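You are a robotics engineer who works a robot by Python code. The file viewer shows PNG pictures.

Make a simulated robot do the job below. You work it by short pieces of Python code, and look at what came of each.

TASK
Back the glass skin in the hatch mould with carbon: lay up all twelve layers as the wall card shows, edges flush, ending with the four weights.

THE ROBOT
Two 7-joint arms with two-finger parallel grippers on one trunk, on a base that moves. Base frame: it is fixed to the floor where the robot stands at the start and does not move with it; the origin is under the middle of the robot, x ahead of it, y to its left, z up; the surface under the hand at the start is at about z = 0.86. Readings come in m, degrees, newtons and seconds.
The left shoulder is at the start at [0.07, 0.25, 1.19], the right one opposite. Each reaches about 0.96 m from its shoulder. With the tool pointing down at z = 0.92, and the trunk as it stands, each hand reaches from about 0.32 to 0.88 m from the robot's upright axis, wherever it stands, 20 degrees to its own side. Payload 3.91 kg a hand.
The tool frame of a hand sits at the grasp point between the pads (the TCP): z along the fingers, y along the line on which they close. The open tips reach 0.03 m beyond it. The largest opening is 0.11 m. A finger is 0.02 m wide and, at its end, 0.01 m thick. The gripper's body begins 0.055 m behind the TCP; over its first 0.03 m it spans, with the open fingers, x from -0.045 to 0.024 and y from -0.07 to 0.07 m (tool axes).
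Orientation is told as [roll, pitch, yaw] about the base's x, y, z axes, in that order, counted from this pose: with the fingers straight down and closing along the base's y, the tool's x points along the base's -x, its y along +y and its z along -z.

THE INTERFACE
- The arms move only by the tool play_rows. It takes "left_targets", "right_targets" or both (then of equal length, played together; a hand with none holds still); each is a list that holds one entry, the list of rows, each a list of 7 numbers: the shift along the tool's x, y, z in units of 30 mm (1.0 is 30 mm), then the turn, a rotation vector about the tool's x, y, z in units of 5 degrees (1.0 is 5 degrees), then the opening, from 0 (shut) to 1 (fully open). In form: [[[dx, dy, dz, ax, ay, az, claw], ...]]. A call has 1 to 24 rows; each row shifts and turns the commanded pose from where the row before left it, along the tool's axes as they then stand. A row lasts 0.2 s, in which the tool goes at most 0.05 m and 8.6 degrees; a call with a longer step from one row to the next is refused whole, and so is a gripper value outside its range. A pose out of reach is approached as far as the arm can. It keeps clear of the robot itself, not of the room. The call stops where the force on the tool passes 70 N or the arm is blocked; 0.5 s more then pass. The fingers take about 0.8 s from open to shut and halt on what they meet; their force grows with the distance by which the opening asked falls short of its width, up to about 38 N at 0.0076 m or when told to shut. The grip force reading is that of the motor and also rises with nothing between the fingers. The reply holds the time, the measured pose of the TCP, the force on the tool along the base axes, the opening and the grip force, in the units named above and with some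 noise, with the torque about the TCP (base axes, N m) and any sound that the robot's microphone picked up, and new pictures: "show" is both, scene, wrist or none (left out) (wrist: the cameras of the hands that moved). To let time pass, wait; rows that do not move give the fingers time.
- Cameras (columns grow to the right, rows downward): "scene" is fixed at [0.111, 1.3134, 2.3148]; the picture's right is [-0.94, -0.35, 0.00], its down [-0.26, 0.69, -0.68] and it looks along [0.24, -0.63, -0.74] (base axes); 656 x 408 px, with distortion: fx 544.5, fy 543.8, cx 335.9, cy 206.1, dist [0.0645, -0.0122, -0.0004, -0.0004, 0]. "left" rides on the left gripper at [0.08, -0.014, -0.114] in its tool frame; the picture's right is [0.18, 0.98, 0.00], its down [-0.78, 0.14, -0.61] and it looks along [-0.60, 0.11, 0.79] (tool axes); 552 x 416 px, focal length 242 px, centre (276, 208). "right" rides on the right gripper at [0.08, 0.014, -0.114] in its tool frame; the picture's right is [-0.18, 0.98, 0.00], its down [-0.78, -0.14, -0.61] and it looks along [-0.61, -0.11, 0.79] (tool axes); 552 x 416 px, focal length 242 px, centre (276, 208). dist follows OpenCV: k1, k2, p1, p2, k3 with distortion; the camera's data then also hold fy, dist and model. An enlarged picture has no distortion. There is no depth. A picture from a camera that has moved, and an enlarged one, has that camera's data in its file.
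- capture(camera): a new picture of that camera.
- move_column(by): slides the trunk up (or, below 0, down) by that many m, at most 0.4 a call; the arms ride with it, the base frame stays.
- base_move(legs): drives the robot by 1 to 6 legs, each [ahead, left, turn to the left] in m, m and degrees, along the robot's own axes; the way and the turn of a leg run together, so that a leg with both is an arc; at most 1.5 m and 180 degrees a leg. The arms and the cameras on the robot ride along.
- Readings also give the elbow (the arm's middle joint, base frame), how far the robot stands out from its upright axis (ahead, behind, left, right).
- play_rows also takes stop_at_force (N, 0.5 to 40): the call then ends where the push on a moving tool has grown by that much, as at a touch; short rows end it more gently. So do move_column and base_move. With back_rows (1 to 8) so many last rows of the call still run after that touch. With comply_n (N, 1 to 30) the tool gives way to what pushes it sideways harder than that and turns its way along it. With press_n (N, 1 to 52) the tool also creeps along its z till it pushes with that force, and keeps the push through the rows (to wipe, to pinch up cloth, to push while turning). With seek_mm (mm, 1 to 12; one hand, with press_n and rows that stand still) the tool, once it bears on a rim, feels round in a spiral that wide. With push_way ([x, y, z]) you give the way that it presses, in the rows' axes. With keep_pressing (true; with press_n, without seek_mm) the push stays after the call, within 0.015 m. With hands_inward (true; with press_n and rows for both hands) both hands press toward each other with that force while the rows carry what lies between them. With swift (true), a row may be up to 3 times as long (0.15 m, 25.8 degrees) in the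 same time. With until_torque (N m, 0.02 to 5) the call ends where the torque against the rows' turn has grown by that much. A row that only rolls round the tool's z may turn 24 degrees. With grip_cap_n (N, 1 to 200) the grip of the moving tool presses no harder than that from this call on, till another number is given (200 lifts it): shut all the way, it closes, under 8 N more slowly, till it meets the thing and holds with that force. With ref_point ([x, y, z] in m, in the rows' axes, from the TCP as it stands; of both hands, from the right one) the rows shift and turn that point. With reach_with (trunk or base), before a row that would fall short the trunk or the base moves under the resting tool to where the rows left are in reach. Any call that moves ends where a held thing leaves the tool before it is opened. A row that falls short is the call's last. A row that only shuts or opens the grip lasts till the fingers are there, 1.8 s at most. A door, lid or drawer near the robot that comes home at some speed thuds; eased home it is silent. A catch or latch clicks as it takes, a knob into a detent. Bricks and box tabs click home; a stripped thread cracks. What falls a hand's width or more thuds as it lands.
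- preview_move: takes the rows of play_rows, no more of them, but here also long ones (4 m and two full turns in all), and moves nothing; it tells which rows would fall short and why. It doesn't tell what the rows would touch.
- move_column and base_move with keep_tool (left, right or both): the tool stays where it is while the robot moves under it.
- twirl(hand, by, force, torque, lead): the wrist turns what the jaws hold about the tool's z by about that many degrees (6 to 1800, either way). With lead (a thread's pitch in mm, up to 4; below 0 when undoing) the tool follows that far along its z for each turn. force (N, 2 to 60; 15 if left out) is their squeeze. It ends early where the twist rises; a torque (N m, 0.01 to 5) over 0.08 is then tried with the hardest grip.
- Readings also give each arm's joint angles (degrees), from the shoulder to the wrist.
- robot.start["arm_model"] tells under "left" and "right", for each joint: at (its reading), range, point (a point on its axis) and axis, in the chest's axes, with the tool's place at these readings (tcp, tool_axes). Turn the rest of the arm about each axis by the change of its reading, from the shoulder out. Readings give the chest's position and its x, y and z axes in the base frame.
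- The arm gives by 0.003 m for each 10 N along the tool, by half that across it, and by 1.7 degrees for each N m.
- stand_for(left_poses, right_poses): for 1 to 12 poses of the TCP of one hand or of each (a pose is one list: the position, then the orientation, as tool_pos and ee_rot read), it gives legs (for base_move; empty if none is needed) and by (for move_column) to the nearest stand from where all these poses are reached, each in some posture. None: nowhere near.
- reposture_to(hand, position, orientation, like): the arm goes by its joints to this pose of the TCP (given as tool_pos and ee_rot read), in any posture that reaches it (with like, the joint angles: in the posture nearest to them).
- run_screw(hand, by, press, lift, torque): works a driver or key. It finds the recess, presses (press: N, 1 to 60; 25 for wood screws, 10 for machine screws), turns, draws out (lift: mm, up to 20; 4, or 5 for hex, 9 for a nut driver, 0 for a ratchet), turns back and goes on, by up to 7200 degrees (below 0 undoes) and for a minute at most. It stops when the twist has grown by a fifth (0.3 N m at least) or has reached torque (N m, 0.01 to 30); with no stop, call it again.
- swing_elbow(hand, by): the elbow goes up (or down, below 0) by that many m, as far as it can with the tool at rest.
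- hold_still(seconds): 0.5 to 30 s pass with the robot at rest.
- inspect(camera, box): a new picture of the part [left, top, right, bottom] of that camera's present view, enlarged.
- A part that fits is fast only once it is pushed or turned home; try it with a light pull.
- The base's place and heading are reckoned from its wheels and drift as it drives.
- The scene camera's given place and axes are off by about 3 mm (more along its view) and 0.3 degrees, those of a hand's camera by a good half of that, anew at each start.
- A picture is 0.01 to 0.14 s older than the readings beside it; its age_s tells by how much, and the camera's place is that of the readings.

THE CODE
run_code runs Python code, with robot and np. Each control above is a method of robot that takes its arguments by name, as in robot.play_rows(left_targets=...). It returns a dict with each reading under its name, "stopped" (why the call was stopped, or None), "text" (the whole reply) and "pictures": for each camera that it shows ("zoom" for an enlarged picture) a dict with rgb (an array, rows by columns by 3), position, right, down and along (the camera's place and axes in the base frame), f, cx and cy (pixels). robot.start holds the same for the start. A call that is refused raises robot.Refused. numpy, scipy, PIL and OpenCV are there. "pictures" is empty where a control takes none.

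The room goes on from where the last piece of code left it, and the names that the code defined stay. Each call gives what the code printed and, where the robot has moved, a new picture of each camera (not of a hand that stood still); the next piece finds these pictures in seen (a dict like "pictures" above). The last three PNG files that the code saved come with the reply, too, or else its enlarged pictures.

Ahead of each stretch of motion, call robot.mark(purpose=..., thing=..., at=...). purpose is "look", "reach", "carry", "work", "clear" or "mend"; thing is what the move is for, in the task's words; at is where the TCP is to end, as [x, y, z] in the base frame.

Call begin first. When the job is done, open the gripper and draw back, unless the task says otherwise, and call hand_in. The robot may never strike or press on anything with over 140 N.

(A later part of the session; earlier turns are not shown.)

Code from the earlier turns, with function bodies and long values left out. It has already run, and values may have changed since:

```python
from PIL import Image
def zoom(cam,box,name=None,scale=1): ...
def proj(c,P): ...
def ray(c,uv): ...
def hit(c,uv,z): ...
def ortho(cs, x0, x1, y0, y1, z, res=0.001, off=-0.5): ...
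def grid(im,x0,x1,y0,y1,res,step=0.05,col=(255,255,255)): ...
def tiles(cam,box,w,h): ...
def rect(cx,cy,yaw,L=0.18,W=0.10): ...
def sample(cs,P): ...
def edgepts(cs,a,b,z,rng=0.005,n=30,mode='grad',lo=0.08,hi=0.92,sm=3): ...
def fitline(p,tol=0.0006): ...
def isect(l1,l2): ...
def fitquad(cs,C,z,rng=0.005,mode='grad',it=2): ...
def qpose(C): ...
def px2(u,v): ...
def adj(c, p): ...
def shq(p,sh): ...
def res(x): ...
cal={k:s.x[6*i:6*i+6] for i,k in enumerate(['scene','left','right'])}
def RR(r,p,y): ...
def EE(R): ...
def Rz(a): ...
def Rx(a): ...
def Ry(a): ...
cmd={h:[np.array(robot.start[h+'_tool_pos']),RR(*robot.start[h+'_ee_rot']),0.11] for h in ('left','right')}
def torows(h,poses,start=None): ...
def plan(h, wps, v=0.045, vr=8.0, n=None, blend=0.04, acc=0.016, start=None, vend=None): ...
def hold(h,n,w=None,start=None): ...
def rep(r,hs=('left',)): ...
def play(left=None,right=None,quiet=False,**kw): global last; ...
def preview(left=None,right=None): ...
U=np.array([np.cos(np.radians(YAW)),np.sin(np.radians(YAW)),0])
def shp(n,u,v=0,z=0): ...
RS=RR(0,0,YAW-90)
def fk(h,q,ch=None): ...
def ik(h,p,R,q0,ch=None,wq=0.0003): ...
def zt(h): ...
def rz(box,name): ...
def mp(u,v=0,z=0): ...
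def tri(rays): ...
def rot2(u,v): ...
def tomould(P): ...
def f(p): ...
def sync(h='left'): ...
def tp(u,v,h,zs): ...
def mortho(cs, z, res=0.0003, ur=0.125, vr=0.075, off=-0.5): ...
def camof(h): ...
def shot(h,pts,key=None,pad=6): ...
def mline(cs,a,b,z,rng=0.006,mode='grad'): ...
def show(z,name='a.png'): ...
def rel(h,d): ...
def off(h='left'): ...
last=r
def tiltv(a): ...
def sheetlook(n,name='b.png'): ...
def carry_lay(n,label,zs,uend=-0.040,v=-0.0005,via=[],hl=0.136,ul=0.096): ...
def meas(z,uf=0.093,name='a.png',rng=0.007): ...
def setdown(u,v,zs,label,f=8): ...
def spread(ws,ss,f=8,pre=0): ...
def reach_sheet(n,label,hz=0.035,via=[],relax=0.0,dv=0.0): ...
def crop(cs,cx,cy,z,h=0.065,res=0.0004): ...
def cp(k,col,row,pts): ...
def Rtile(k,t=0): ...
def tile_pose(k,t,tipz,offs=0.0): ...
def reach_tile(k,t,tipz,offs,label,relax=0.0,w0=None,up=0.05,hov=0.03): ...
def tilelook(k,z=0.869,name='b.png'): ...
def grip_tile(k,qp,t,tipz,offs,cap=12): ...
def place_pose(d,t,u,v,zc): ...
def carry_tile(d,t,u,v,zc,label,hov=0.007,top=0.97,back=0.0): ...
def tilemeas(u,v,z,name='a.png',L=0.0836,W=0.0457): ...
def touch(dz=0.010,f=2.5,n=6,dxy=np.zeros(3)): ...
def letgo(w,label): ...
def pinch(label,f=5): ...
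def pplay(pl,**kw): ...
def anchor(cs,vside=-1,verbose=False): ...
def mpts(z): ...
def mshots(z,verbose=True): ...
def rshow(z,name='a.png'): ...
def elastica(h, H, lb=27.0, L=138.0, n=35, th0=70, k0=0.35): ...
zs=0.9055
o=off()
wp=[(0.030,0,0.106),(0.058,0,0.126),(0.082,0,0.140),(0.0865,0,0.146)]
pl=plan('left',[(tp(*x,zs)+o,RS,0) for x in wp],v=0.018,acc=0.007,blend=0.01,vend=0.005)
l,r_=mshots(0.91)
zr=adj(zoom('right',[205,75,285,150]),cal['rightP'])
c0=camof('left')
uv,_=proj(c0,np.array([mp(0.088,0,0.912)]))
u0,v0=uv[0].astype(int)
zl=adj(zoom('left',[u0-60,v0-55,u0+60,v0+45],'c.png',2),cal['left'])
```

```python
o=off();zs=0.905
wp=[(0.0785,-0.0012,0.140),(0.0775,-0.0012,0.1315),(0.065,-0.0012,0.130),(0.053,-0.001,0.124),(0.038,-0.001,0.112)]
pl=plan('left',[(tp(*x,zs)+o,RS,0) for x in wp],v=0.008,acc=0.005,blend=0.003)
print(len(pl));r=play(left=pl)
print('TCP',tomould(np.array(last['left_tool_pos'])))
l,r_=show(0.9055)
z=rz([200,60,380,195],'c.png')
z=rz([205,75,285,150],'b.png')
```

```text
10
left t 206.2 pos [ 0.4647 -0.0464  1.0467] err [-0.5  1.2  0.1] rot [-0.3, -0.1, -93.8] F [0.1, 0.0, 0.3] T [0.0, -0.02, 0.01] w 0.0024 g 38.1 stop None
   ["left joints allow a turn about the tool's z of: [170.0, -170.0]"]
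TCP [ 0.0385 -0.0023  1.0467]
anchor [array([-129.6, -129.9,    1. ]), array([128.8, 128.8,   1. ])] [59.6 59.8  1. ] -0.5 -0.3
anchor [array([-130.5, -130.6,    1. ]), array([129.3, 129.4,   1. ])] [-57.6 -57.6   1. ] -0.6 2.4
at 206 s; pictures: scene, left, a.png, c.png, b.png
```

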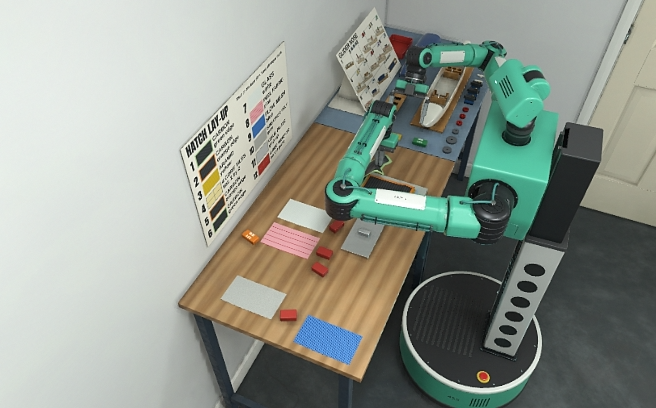

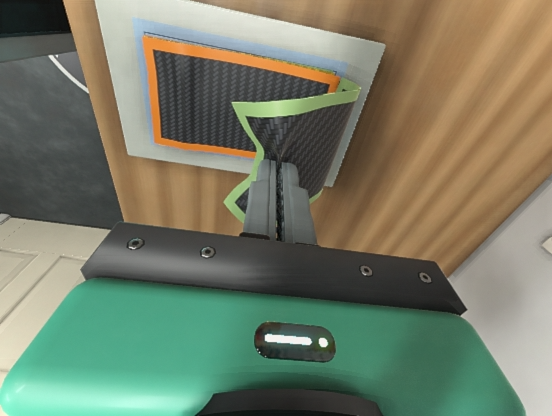

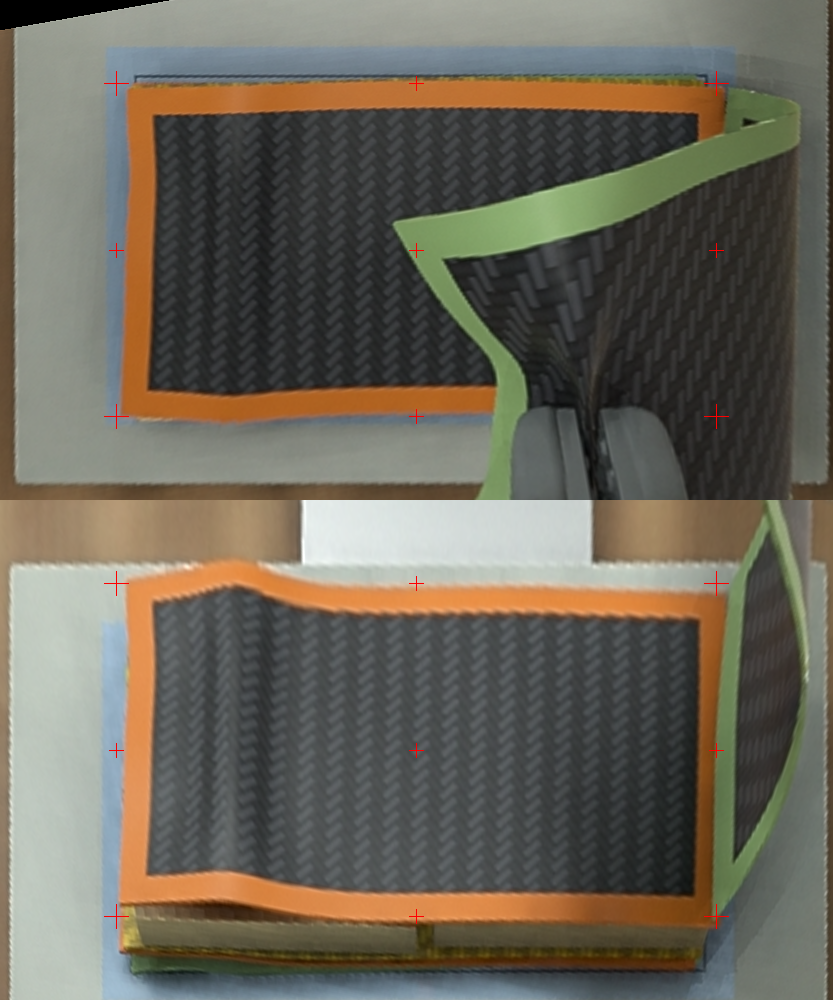

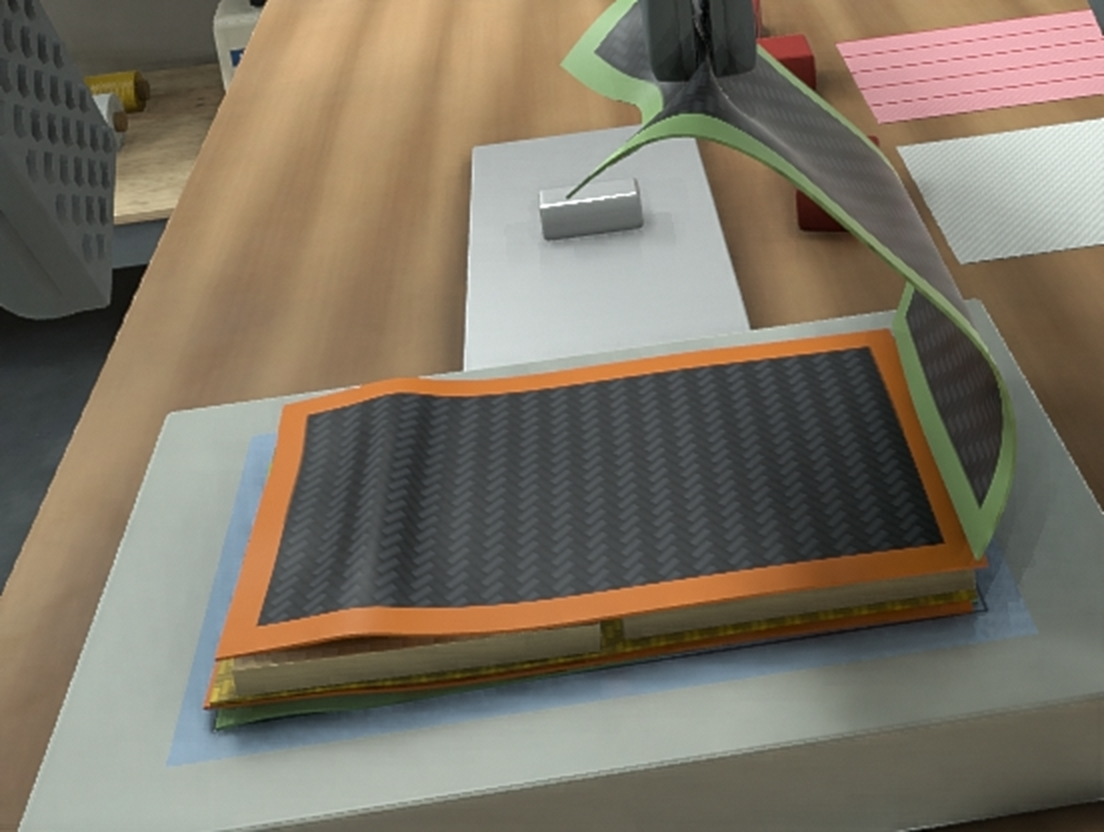

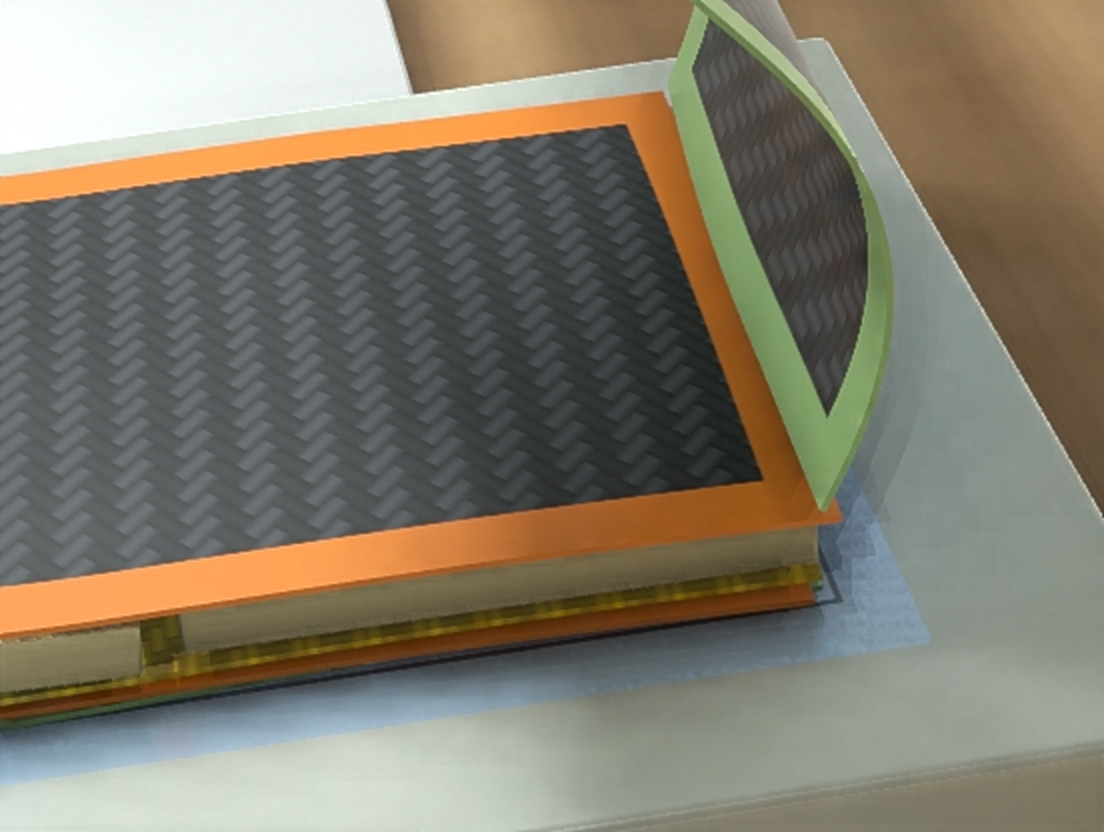

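```python
o=off()
pl=plan('left',[(tp(0.0445,-0.001,0.1275,zs)+o,RS,0)],v=0.006,acc=0.004)
r=play(left=pl)
print('TCP',tomould(np.array(last['left_tool_pos'])))
z=rz([200,60,380,195],'c.png')
z=rz([205,75,285,150],'b.png')
```

```text
left t 207.4 pos [ 0.4704 -0.0455  1.0617] err [-0.9  1.2 -0.7] rot [-0.4, -0.1, -93.7] F [-0.4, -1.2, 0.7] T [0.02, -0.02, 0.02] w 0.0024 g 37.6 stop None
   ["left joints allow a turn about the tool's z of: [170.0, -170.0]"]
TCP [ 0.0441 -0.0011  1.0617]
at 208 s; pictures: scene, left, c.png, b.png
```

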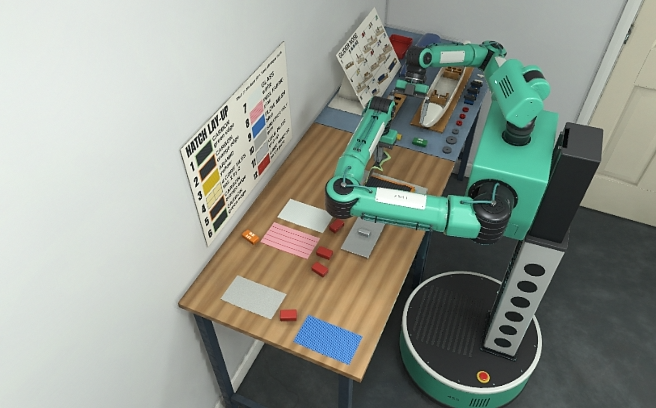

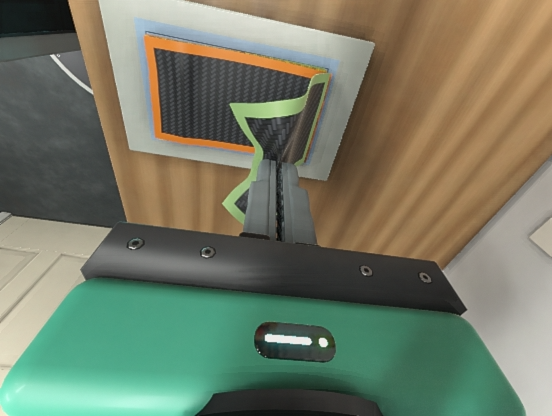

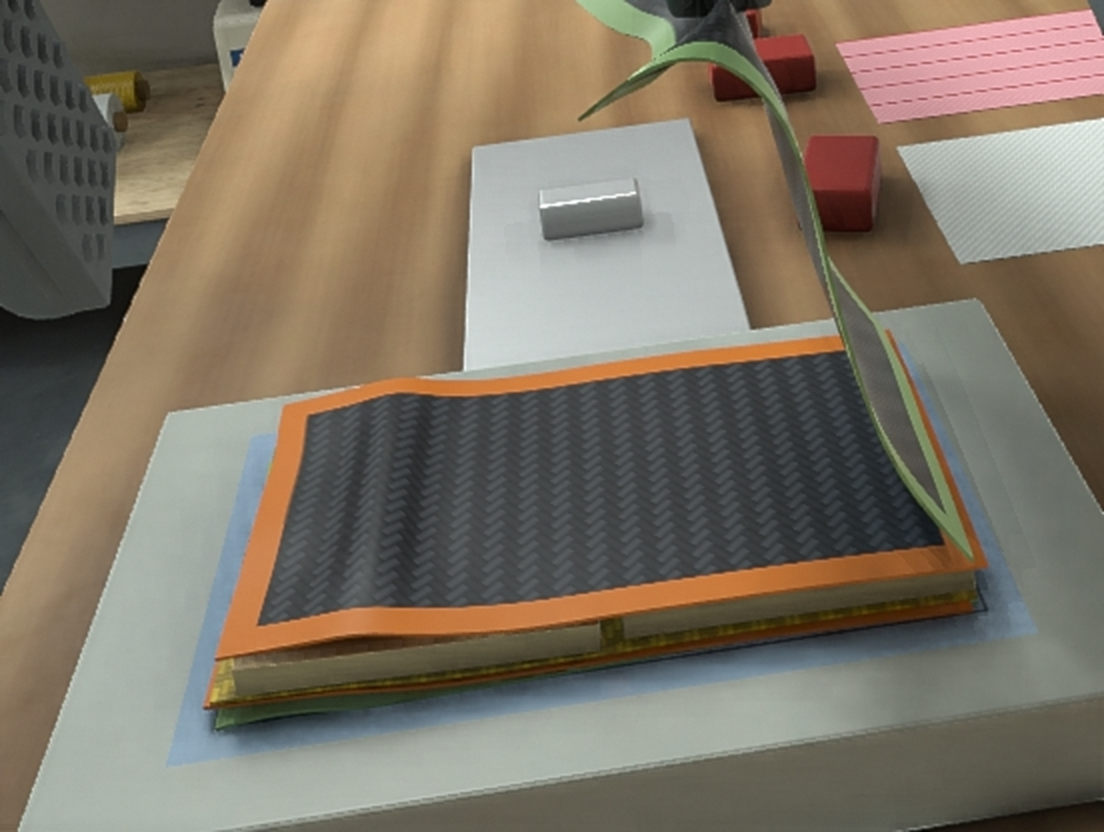

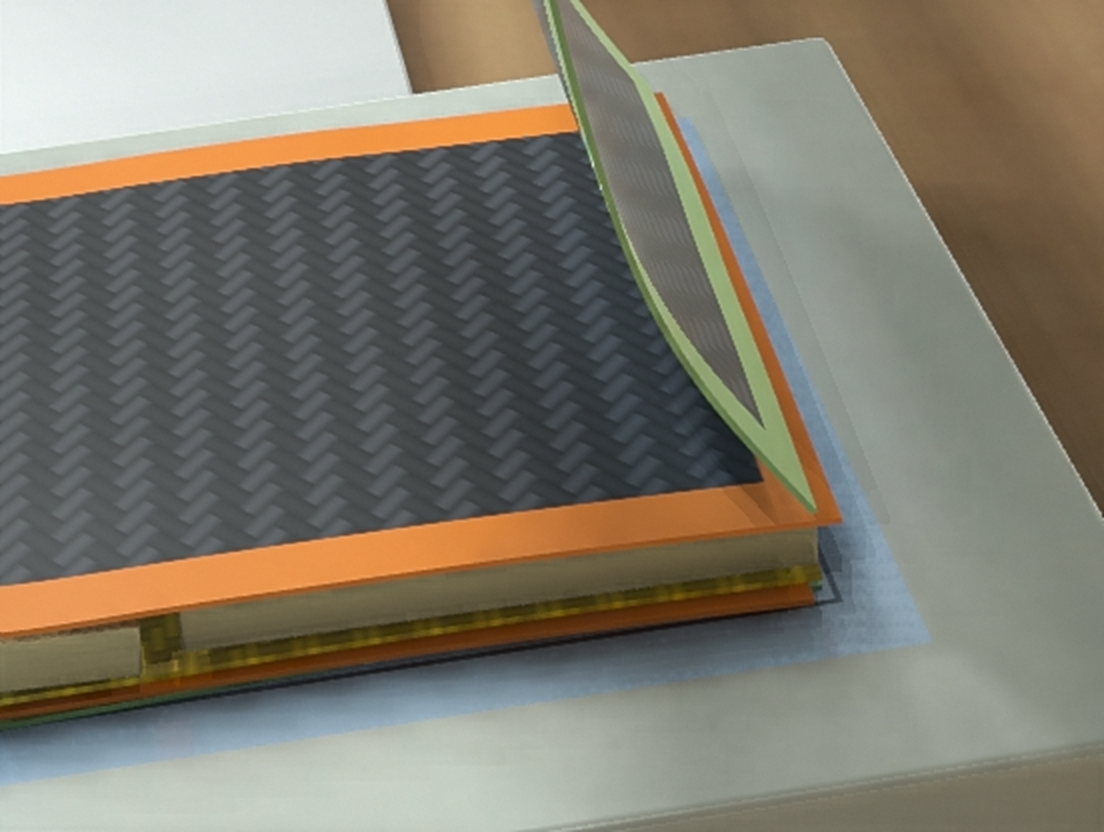

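```python
NAT=[(0.118,0.052),(0.100,0.066),(0.070,0.094),(0.045,0.116),(0.027,0.1283),(0.020,0.132),(0.012,0.1353),(0.003,0.1375)]
def rolldown(tip,v,zs,hmin=0.003,dL=0.0):
    o=off()*0.7
    wp=[(tip-D-dL*min(1,D/0.1),v,h) for h,D in NAT if h>=hmin-1e-6]
    pl=plan('left',[(tp(*x,zs)+o,RS,0) for x in wp],v=0.018,acc=0.008,blend=0.008,vend=0.004)
    return play(left=pl)
r=rolldown(0.0897,-0.0005,0.9055)
meas(0.9058,0.090,'a.png',0.004)
z=rz([290,75,370,155],'c.png')
z=rz([205,85,275,140],'b.png')
```

```text
left t 210.7 pos [ 0.3772 -0.0398  0.9395] err [-2.1  0.5  0.5] rot [-0.3, 0.0, -93.7] F [0.5, -0.6, 1.4] T [0.01, 0.0, 0.03] w 0.0024 g 37.9 stop None
   ["left joints allow a turn about the tool's z of: [180.0, -160.0]"]
anchor [array([-129.2, -129.2,    1. ]), array([127.6, 127.6,   1. ])] [60.2 60.5  0.9] -0.8 0.4
anchor [array([-130.6, -130.5,    1. ]), array([129. , 128.6,   1. ])] [-58.1 -57.5   0.8] -0.9 2.2
TCP [-0.0492 -0.0009  0.9395]
far [89.8 91.1  1. ] left [51.6 50.4  1. ] right [-48.2 -48.7   1. ]
far [91.4 92.5  1. ] left [54.3 54.2  0.6] right [-50.  -49.4   1. ]
at 211 s; pictures: scene, left, a.png, c.png, b.png
```

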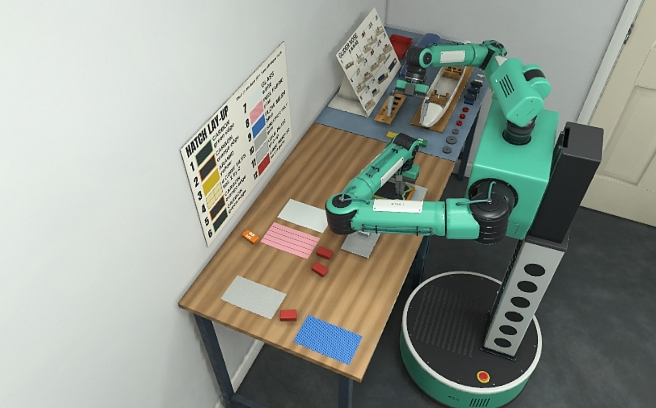

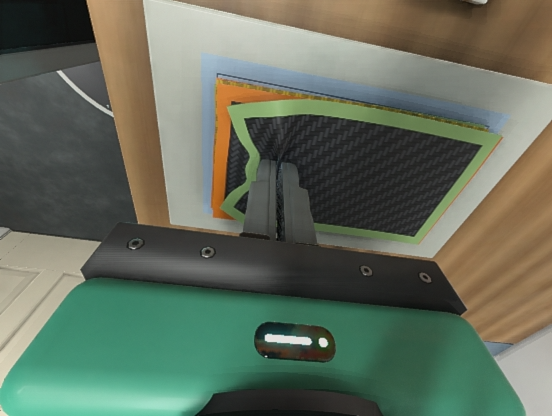

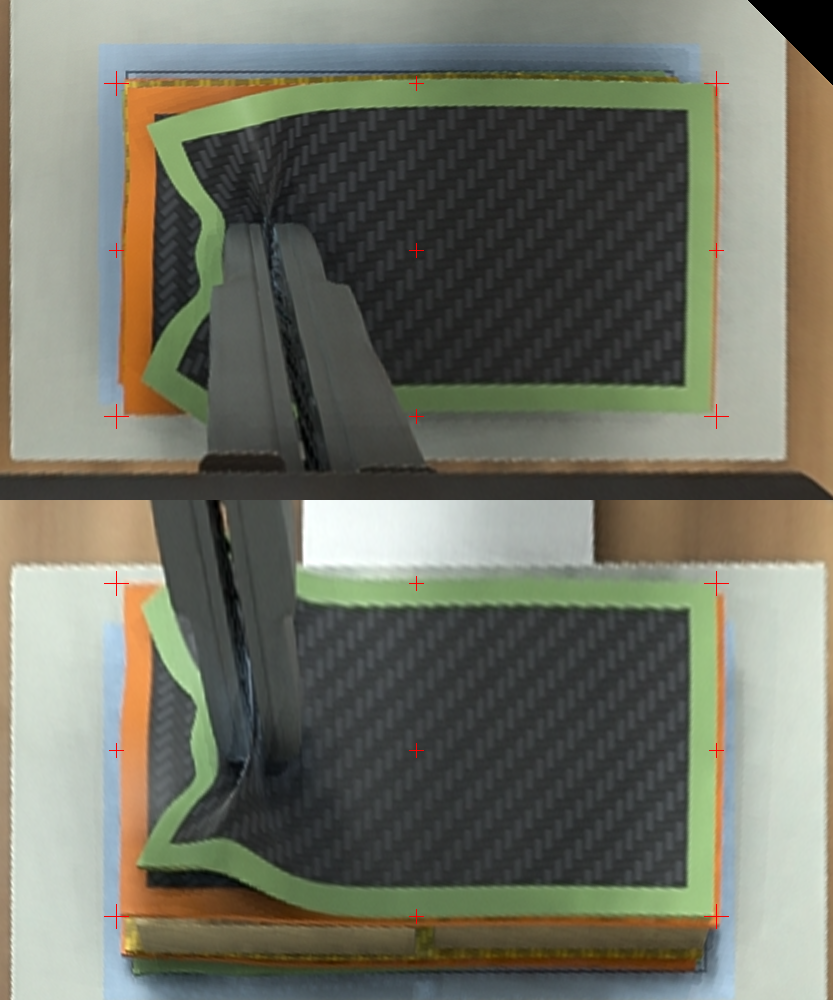

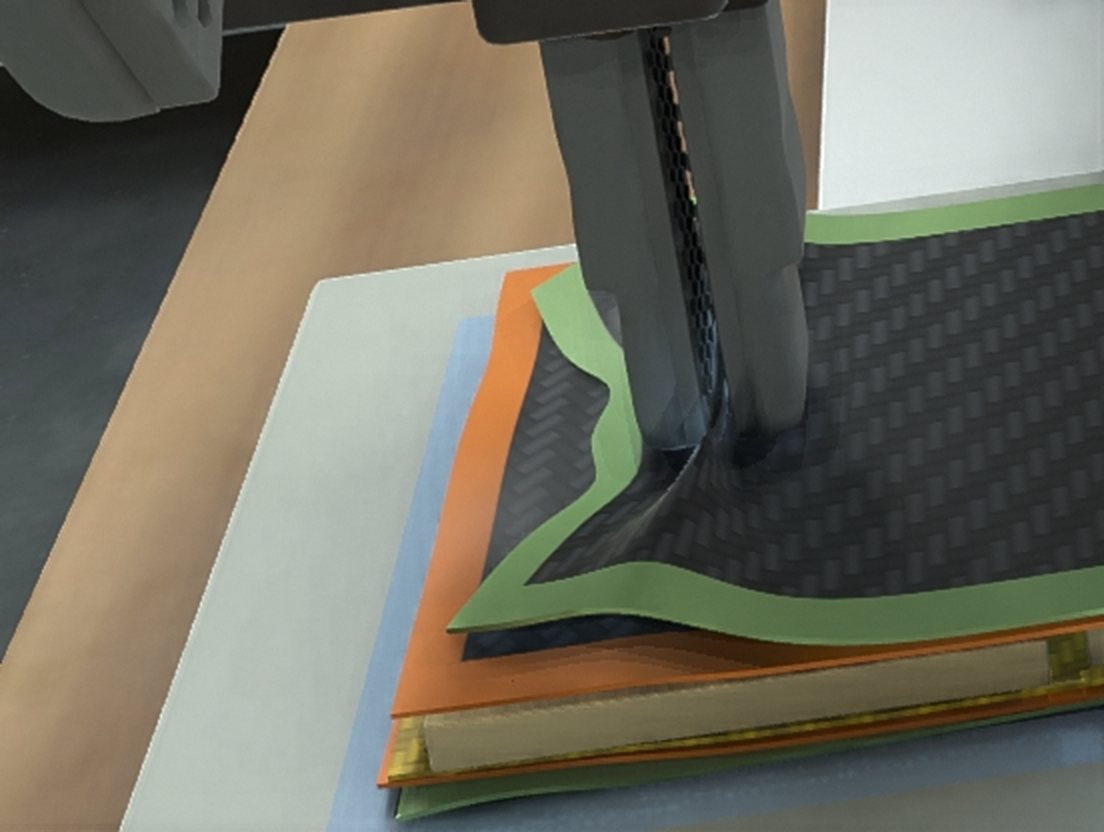

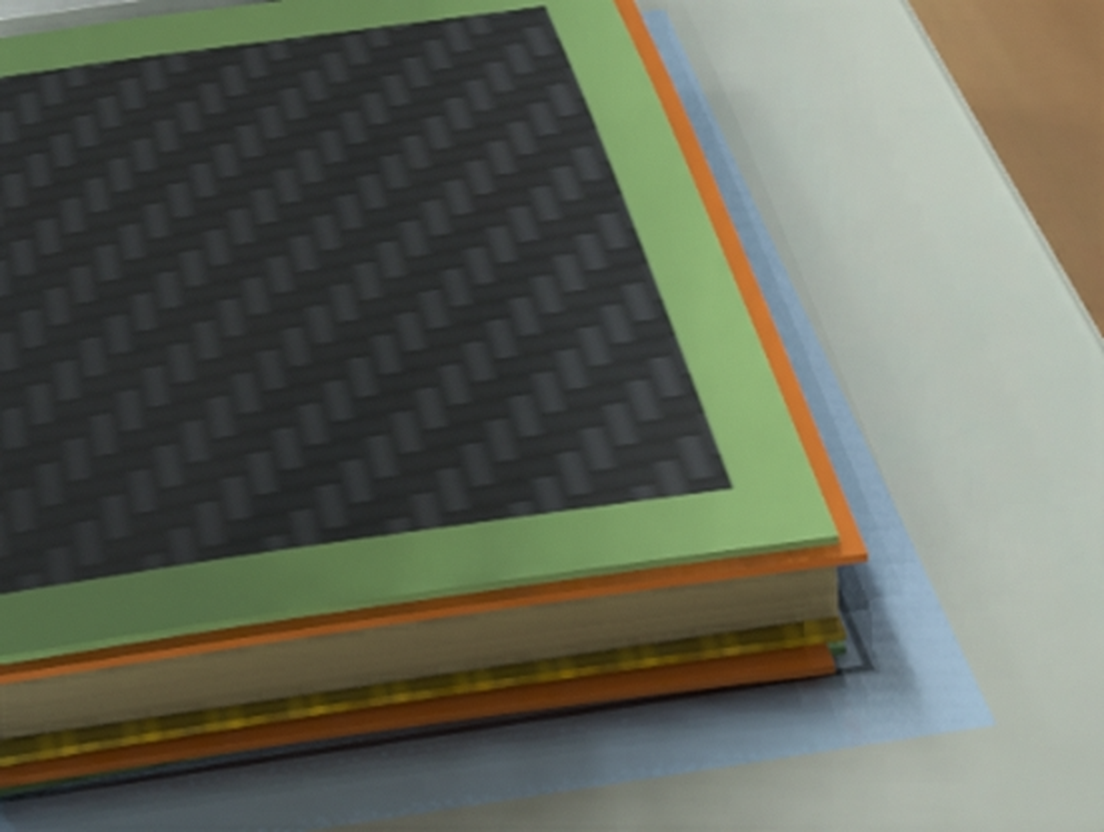

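```python
robot.mark(purpose='work',thing='carbon, green edge (layer 6): spread the fold flat',at=tp(-0.063,0,0.001,zs).tolist())
r=spread([0.007,0.011,0.015],[0.0018,0.004,0.0062],pre=4,f=6)
meas(0.9058,0.090,'a.png',0.004)
z=rz([290,75,370,155],'c.png')
z=rz([205,85,275,140],'b.png')
```

```text
left t 212.8 pos [ 0.3743 -0.0375  0.9355] err [ 1.2  2.4 -3.5] rot [-0.2, 0.1, -93.7] F [1.1, -0.9, 4.8] T [-0.02, -0.07, 0.01] w 0.0154 g 0.0 stop None
   ["left joints allow a turn about the tool's z of: [180.0, -160.0]"]
TCP [-0.0523  0.0012  0.9355]
anchor [array([-129.8, -129.9,    1. ]), array([128., 128.,   1.])] [59.5 59.8  0.8] -0.9 -0.4
anchor [array([-130.4, -130.6,    1. ]), array([129.1, 128.7,   1. ])] [-58.1 -57.4   1. ] -0.8 2.2
TCP [-0.0523  0.0012  0.9355]
far [89.1 90.8  1. ] left [51.8 50.   0.9] right [-48.7 -49.4   0.6]
far [89.5 90.9  1. ] left [54.3 54.2  0.6] right [-49.5 -49.9   1. ]
at 213 s; pictures: scene, left, a.png, c.png, b.png
```

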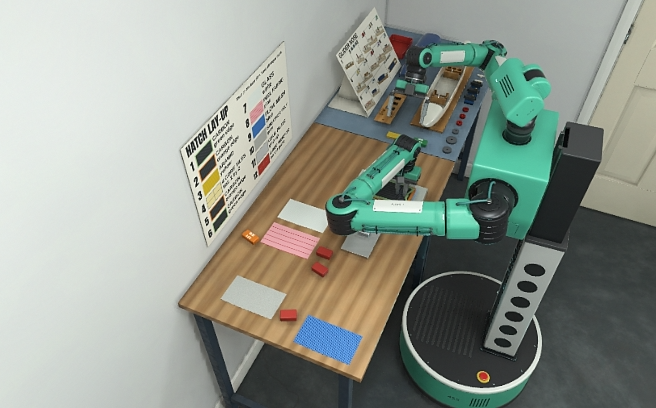

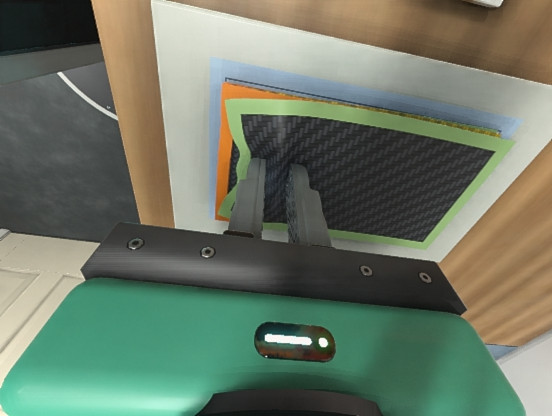

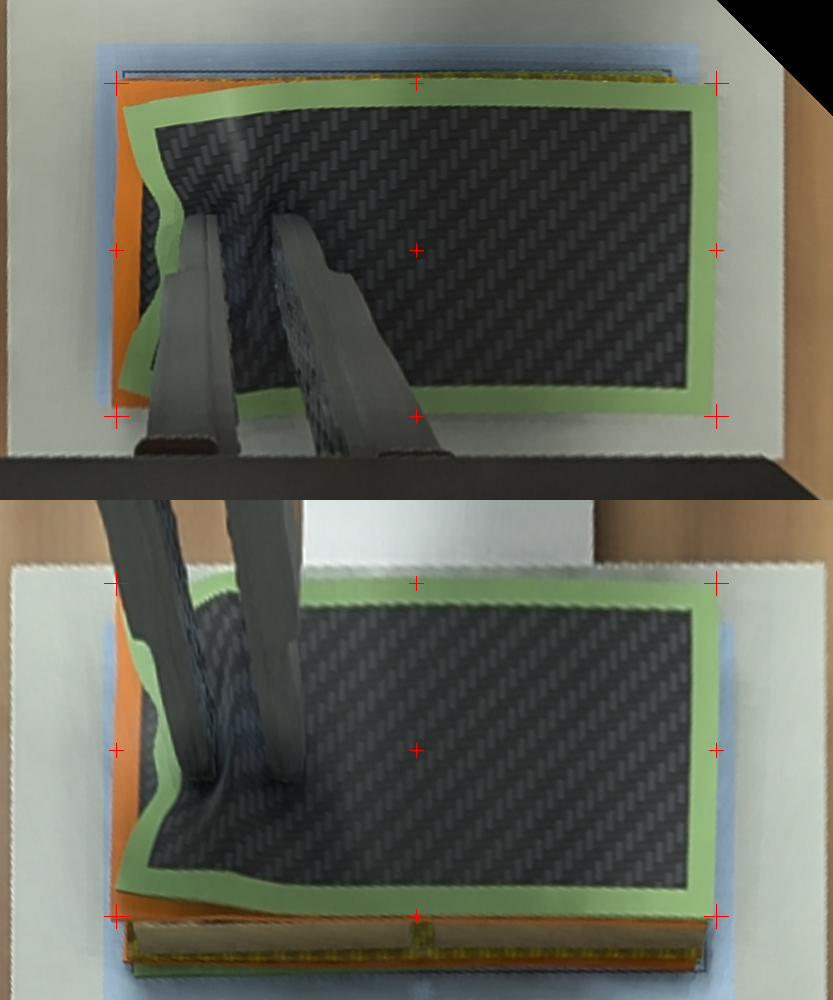

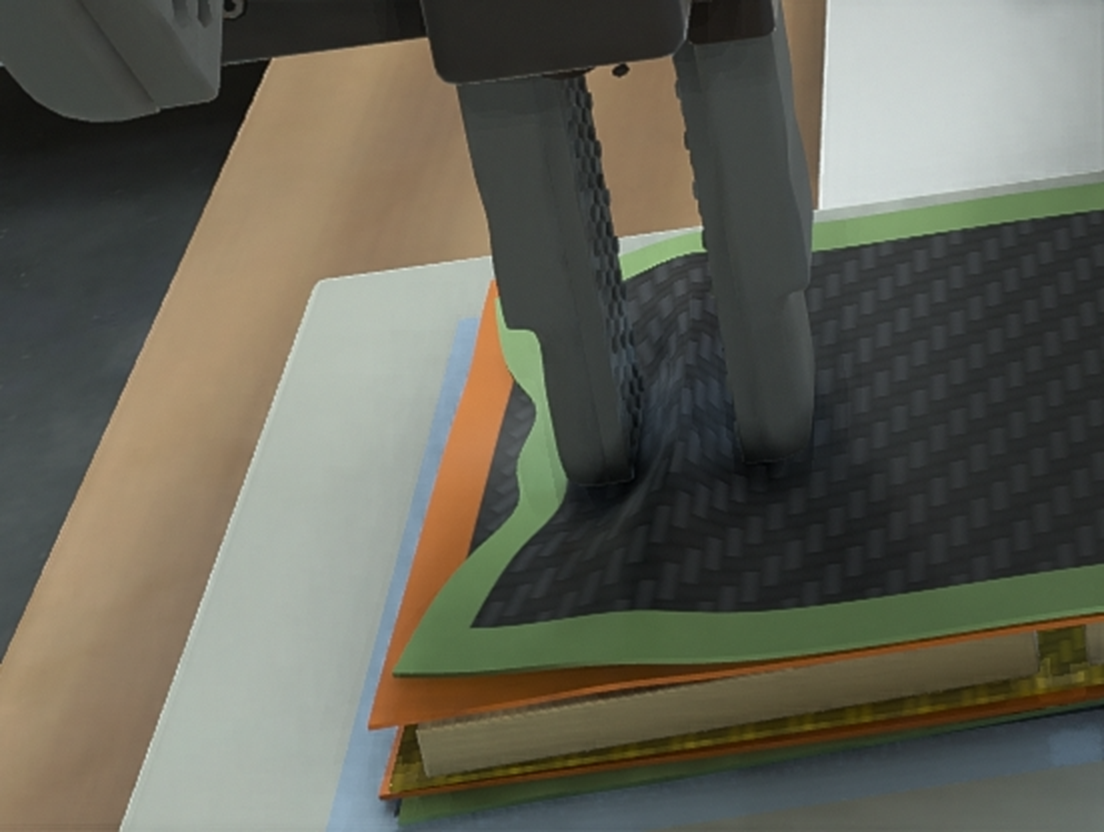

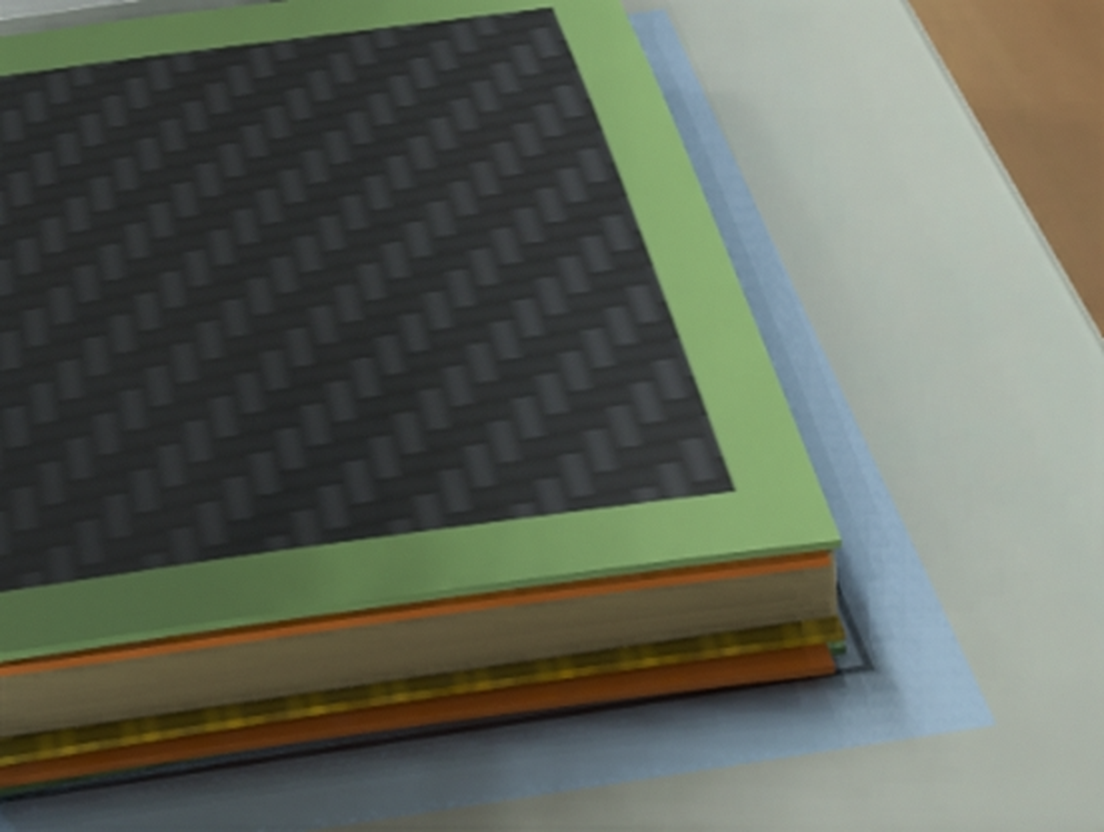

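```python
def spread(ws,ss,f=8,pre=0,R=None):
    p,R0_,w=cmd['left'];p=p.copy();R=R0_ if R is None else R
    pl=[(p,R,w)]*pre+[(p-U*s,R,x) for s,x in zip(ss,ws)]
    r=pplay(pl,press_n=f);print('TCP',tomould(np.array(last['left_tool_pos'])));return r
RT=tiltv(1.0)@RS
r=spread([0.019,0.023,0.027,0.0305],[0.0012,0.003,0.0048,0.0062],pre=1,f=6,R=RT)
meas(0.9058,0.090,'a.png',0.004)
z=rz([290,75,370,155],'c.png')
z=rz([205,85,275,140],'b.png')
```

```text
left t 214.3 pos [ 0.3671 -0.038   0.9344] err [0.2 1.5 1.1] rot [-1.0, 0.0, -93.7] F [1.7, 1.2, 5.2] T [0.04, -0.14, -0.02] w 0.031 g 0.4 stop None
   ["left joints allow a turn about the tool's z of: [180.0, -160.0]"]
TCP [-0.0594  0.0003  0.9344]
anchor [array([-129. , -129.2,    1. ]), array([127.5, 127.8,   1. ])] [60.3 60.5  0.7] -0.7 0.4
anchor [array([-130.6, -130.7,    1. ]), array([128.9, 128.6,   1. ])] [-58.  -57.4   1. ] -0.9 2.3
TCP [-0.0594  0.0003  0.9344]
far [90.5 92.2  1. ] left [51.7 49.9  0.9] right [-47.8 -49.2   0.6]
far [91.2 92.6  1. ] left [54.3 54.2  0.7] right [-49.9 -49.8   1. ]
at 214 s; pictures: scene, left, a.png, c.png, b.png
```

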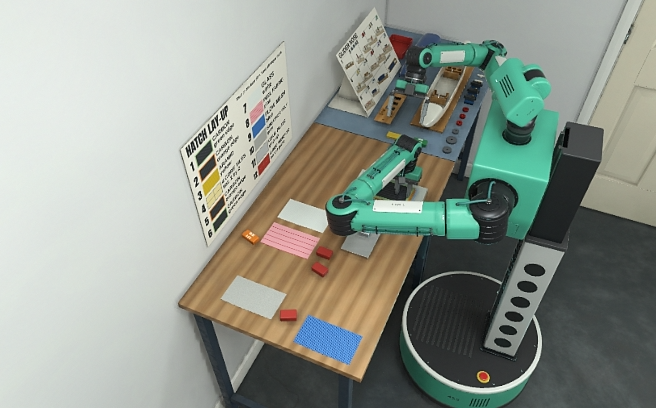

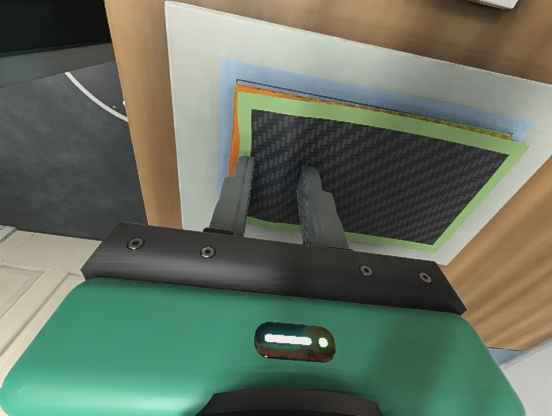

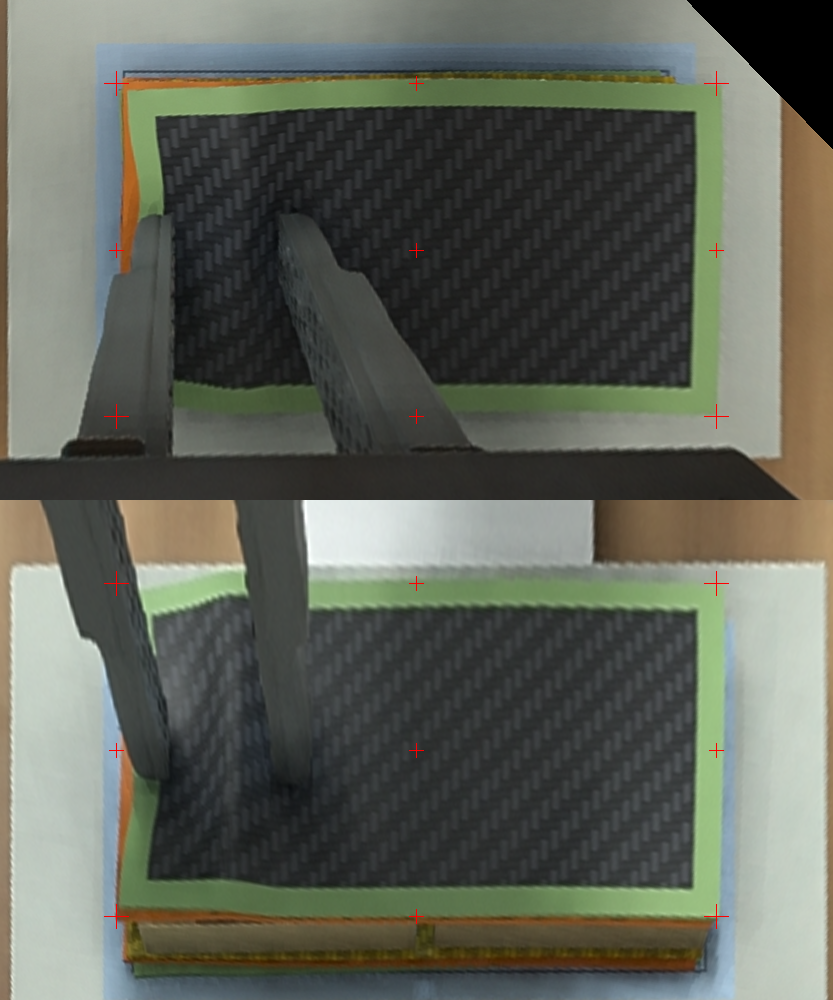

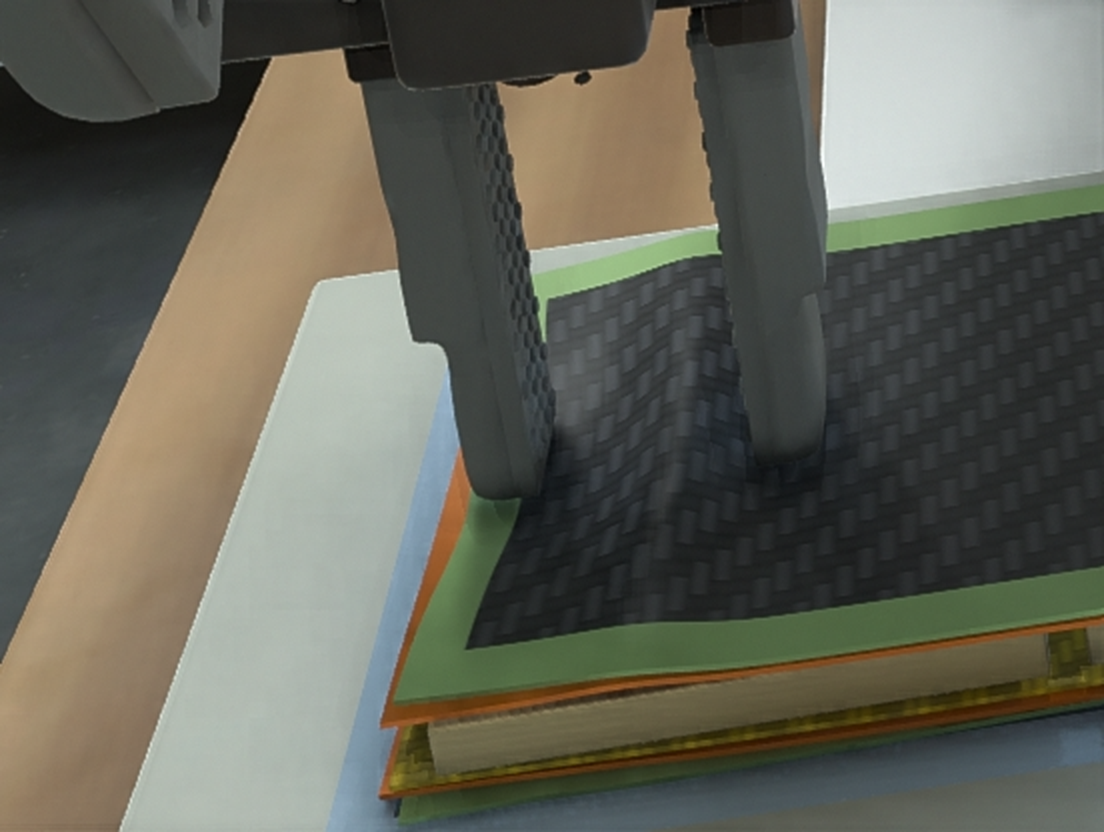

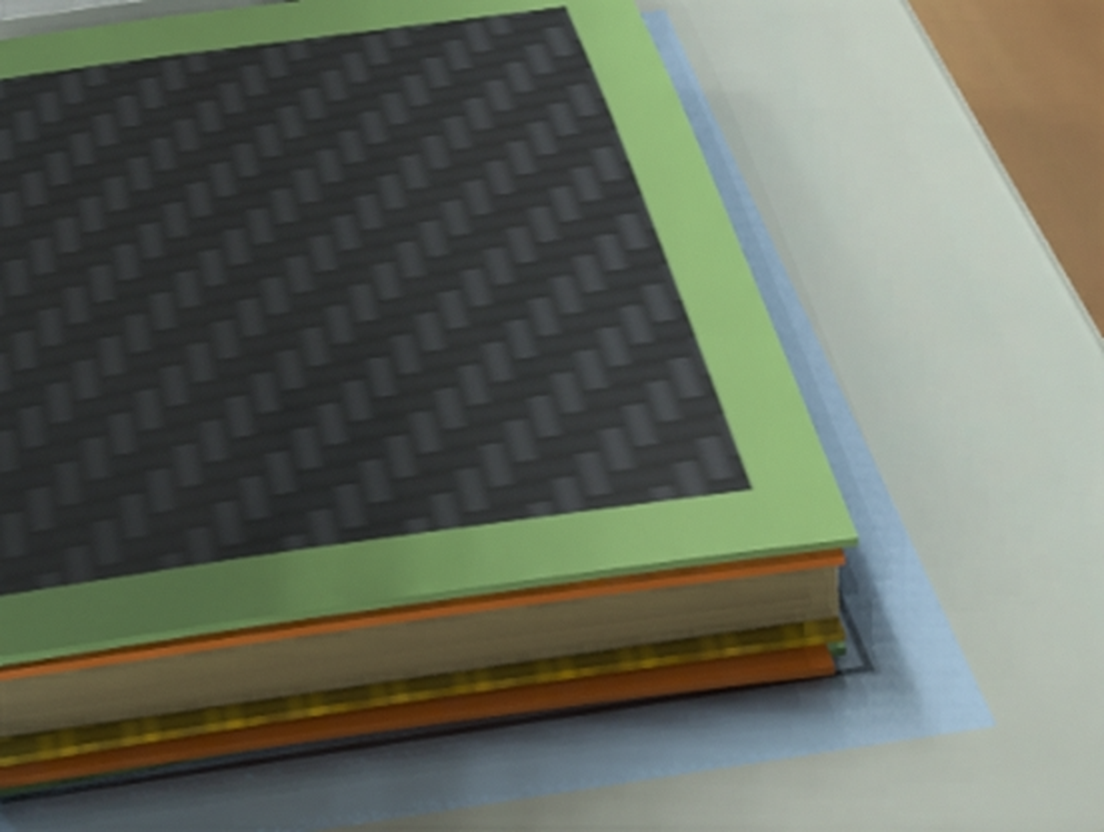

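```python
r=spread([0.0305,0.0345],[0.0,0.0032],pre=1,f=7,R=tiltv(0.2)@RS)
meas(0.9058,0.090,'a.png',0.004)
z=rz([290,75,370,155],'c.png')
```

```text
left t 215.6 pos [ 0.3634 -0.0382  0.9346] err [-0.3  1.2  2.5] rot [-0.1, 0.0, -93.7] F [1.9, 0.5, 4.9] T [0.0, -0.1, -0.01] w 0.035 g 0.0 stop None
   ["left joints allow a turn about the tool's z of: [180.0, -160.0]"]
TCP [-0.0631 -0.0002  0.9346]
anchor [array([-130.8, -130.6,    1. ]), array([125.6, 125.7,   1. ])] [59.8 59.7  0.7] -2.5 -0.2
anchor [array([-130.6, -130.6,    1. ]), array([129. , 128.6,   1. ])] [-58.1 -57.4   1. ] -0.9 2.2
TCP [-0.0631 -0.0002  0.9346]
far [89.4 91.   1. ] left [52.  50.2  0.9] right [-47.6 -48.3   0.9]
far [90.6 91.8  1. ] left [54.2 54.4  0.6] right [-49.3 -49.4   1. ]
at 216 s; pictures: scene, left, a.png, c.png
```

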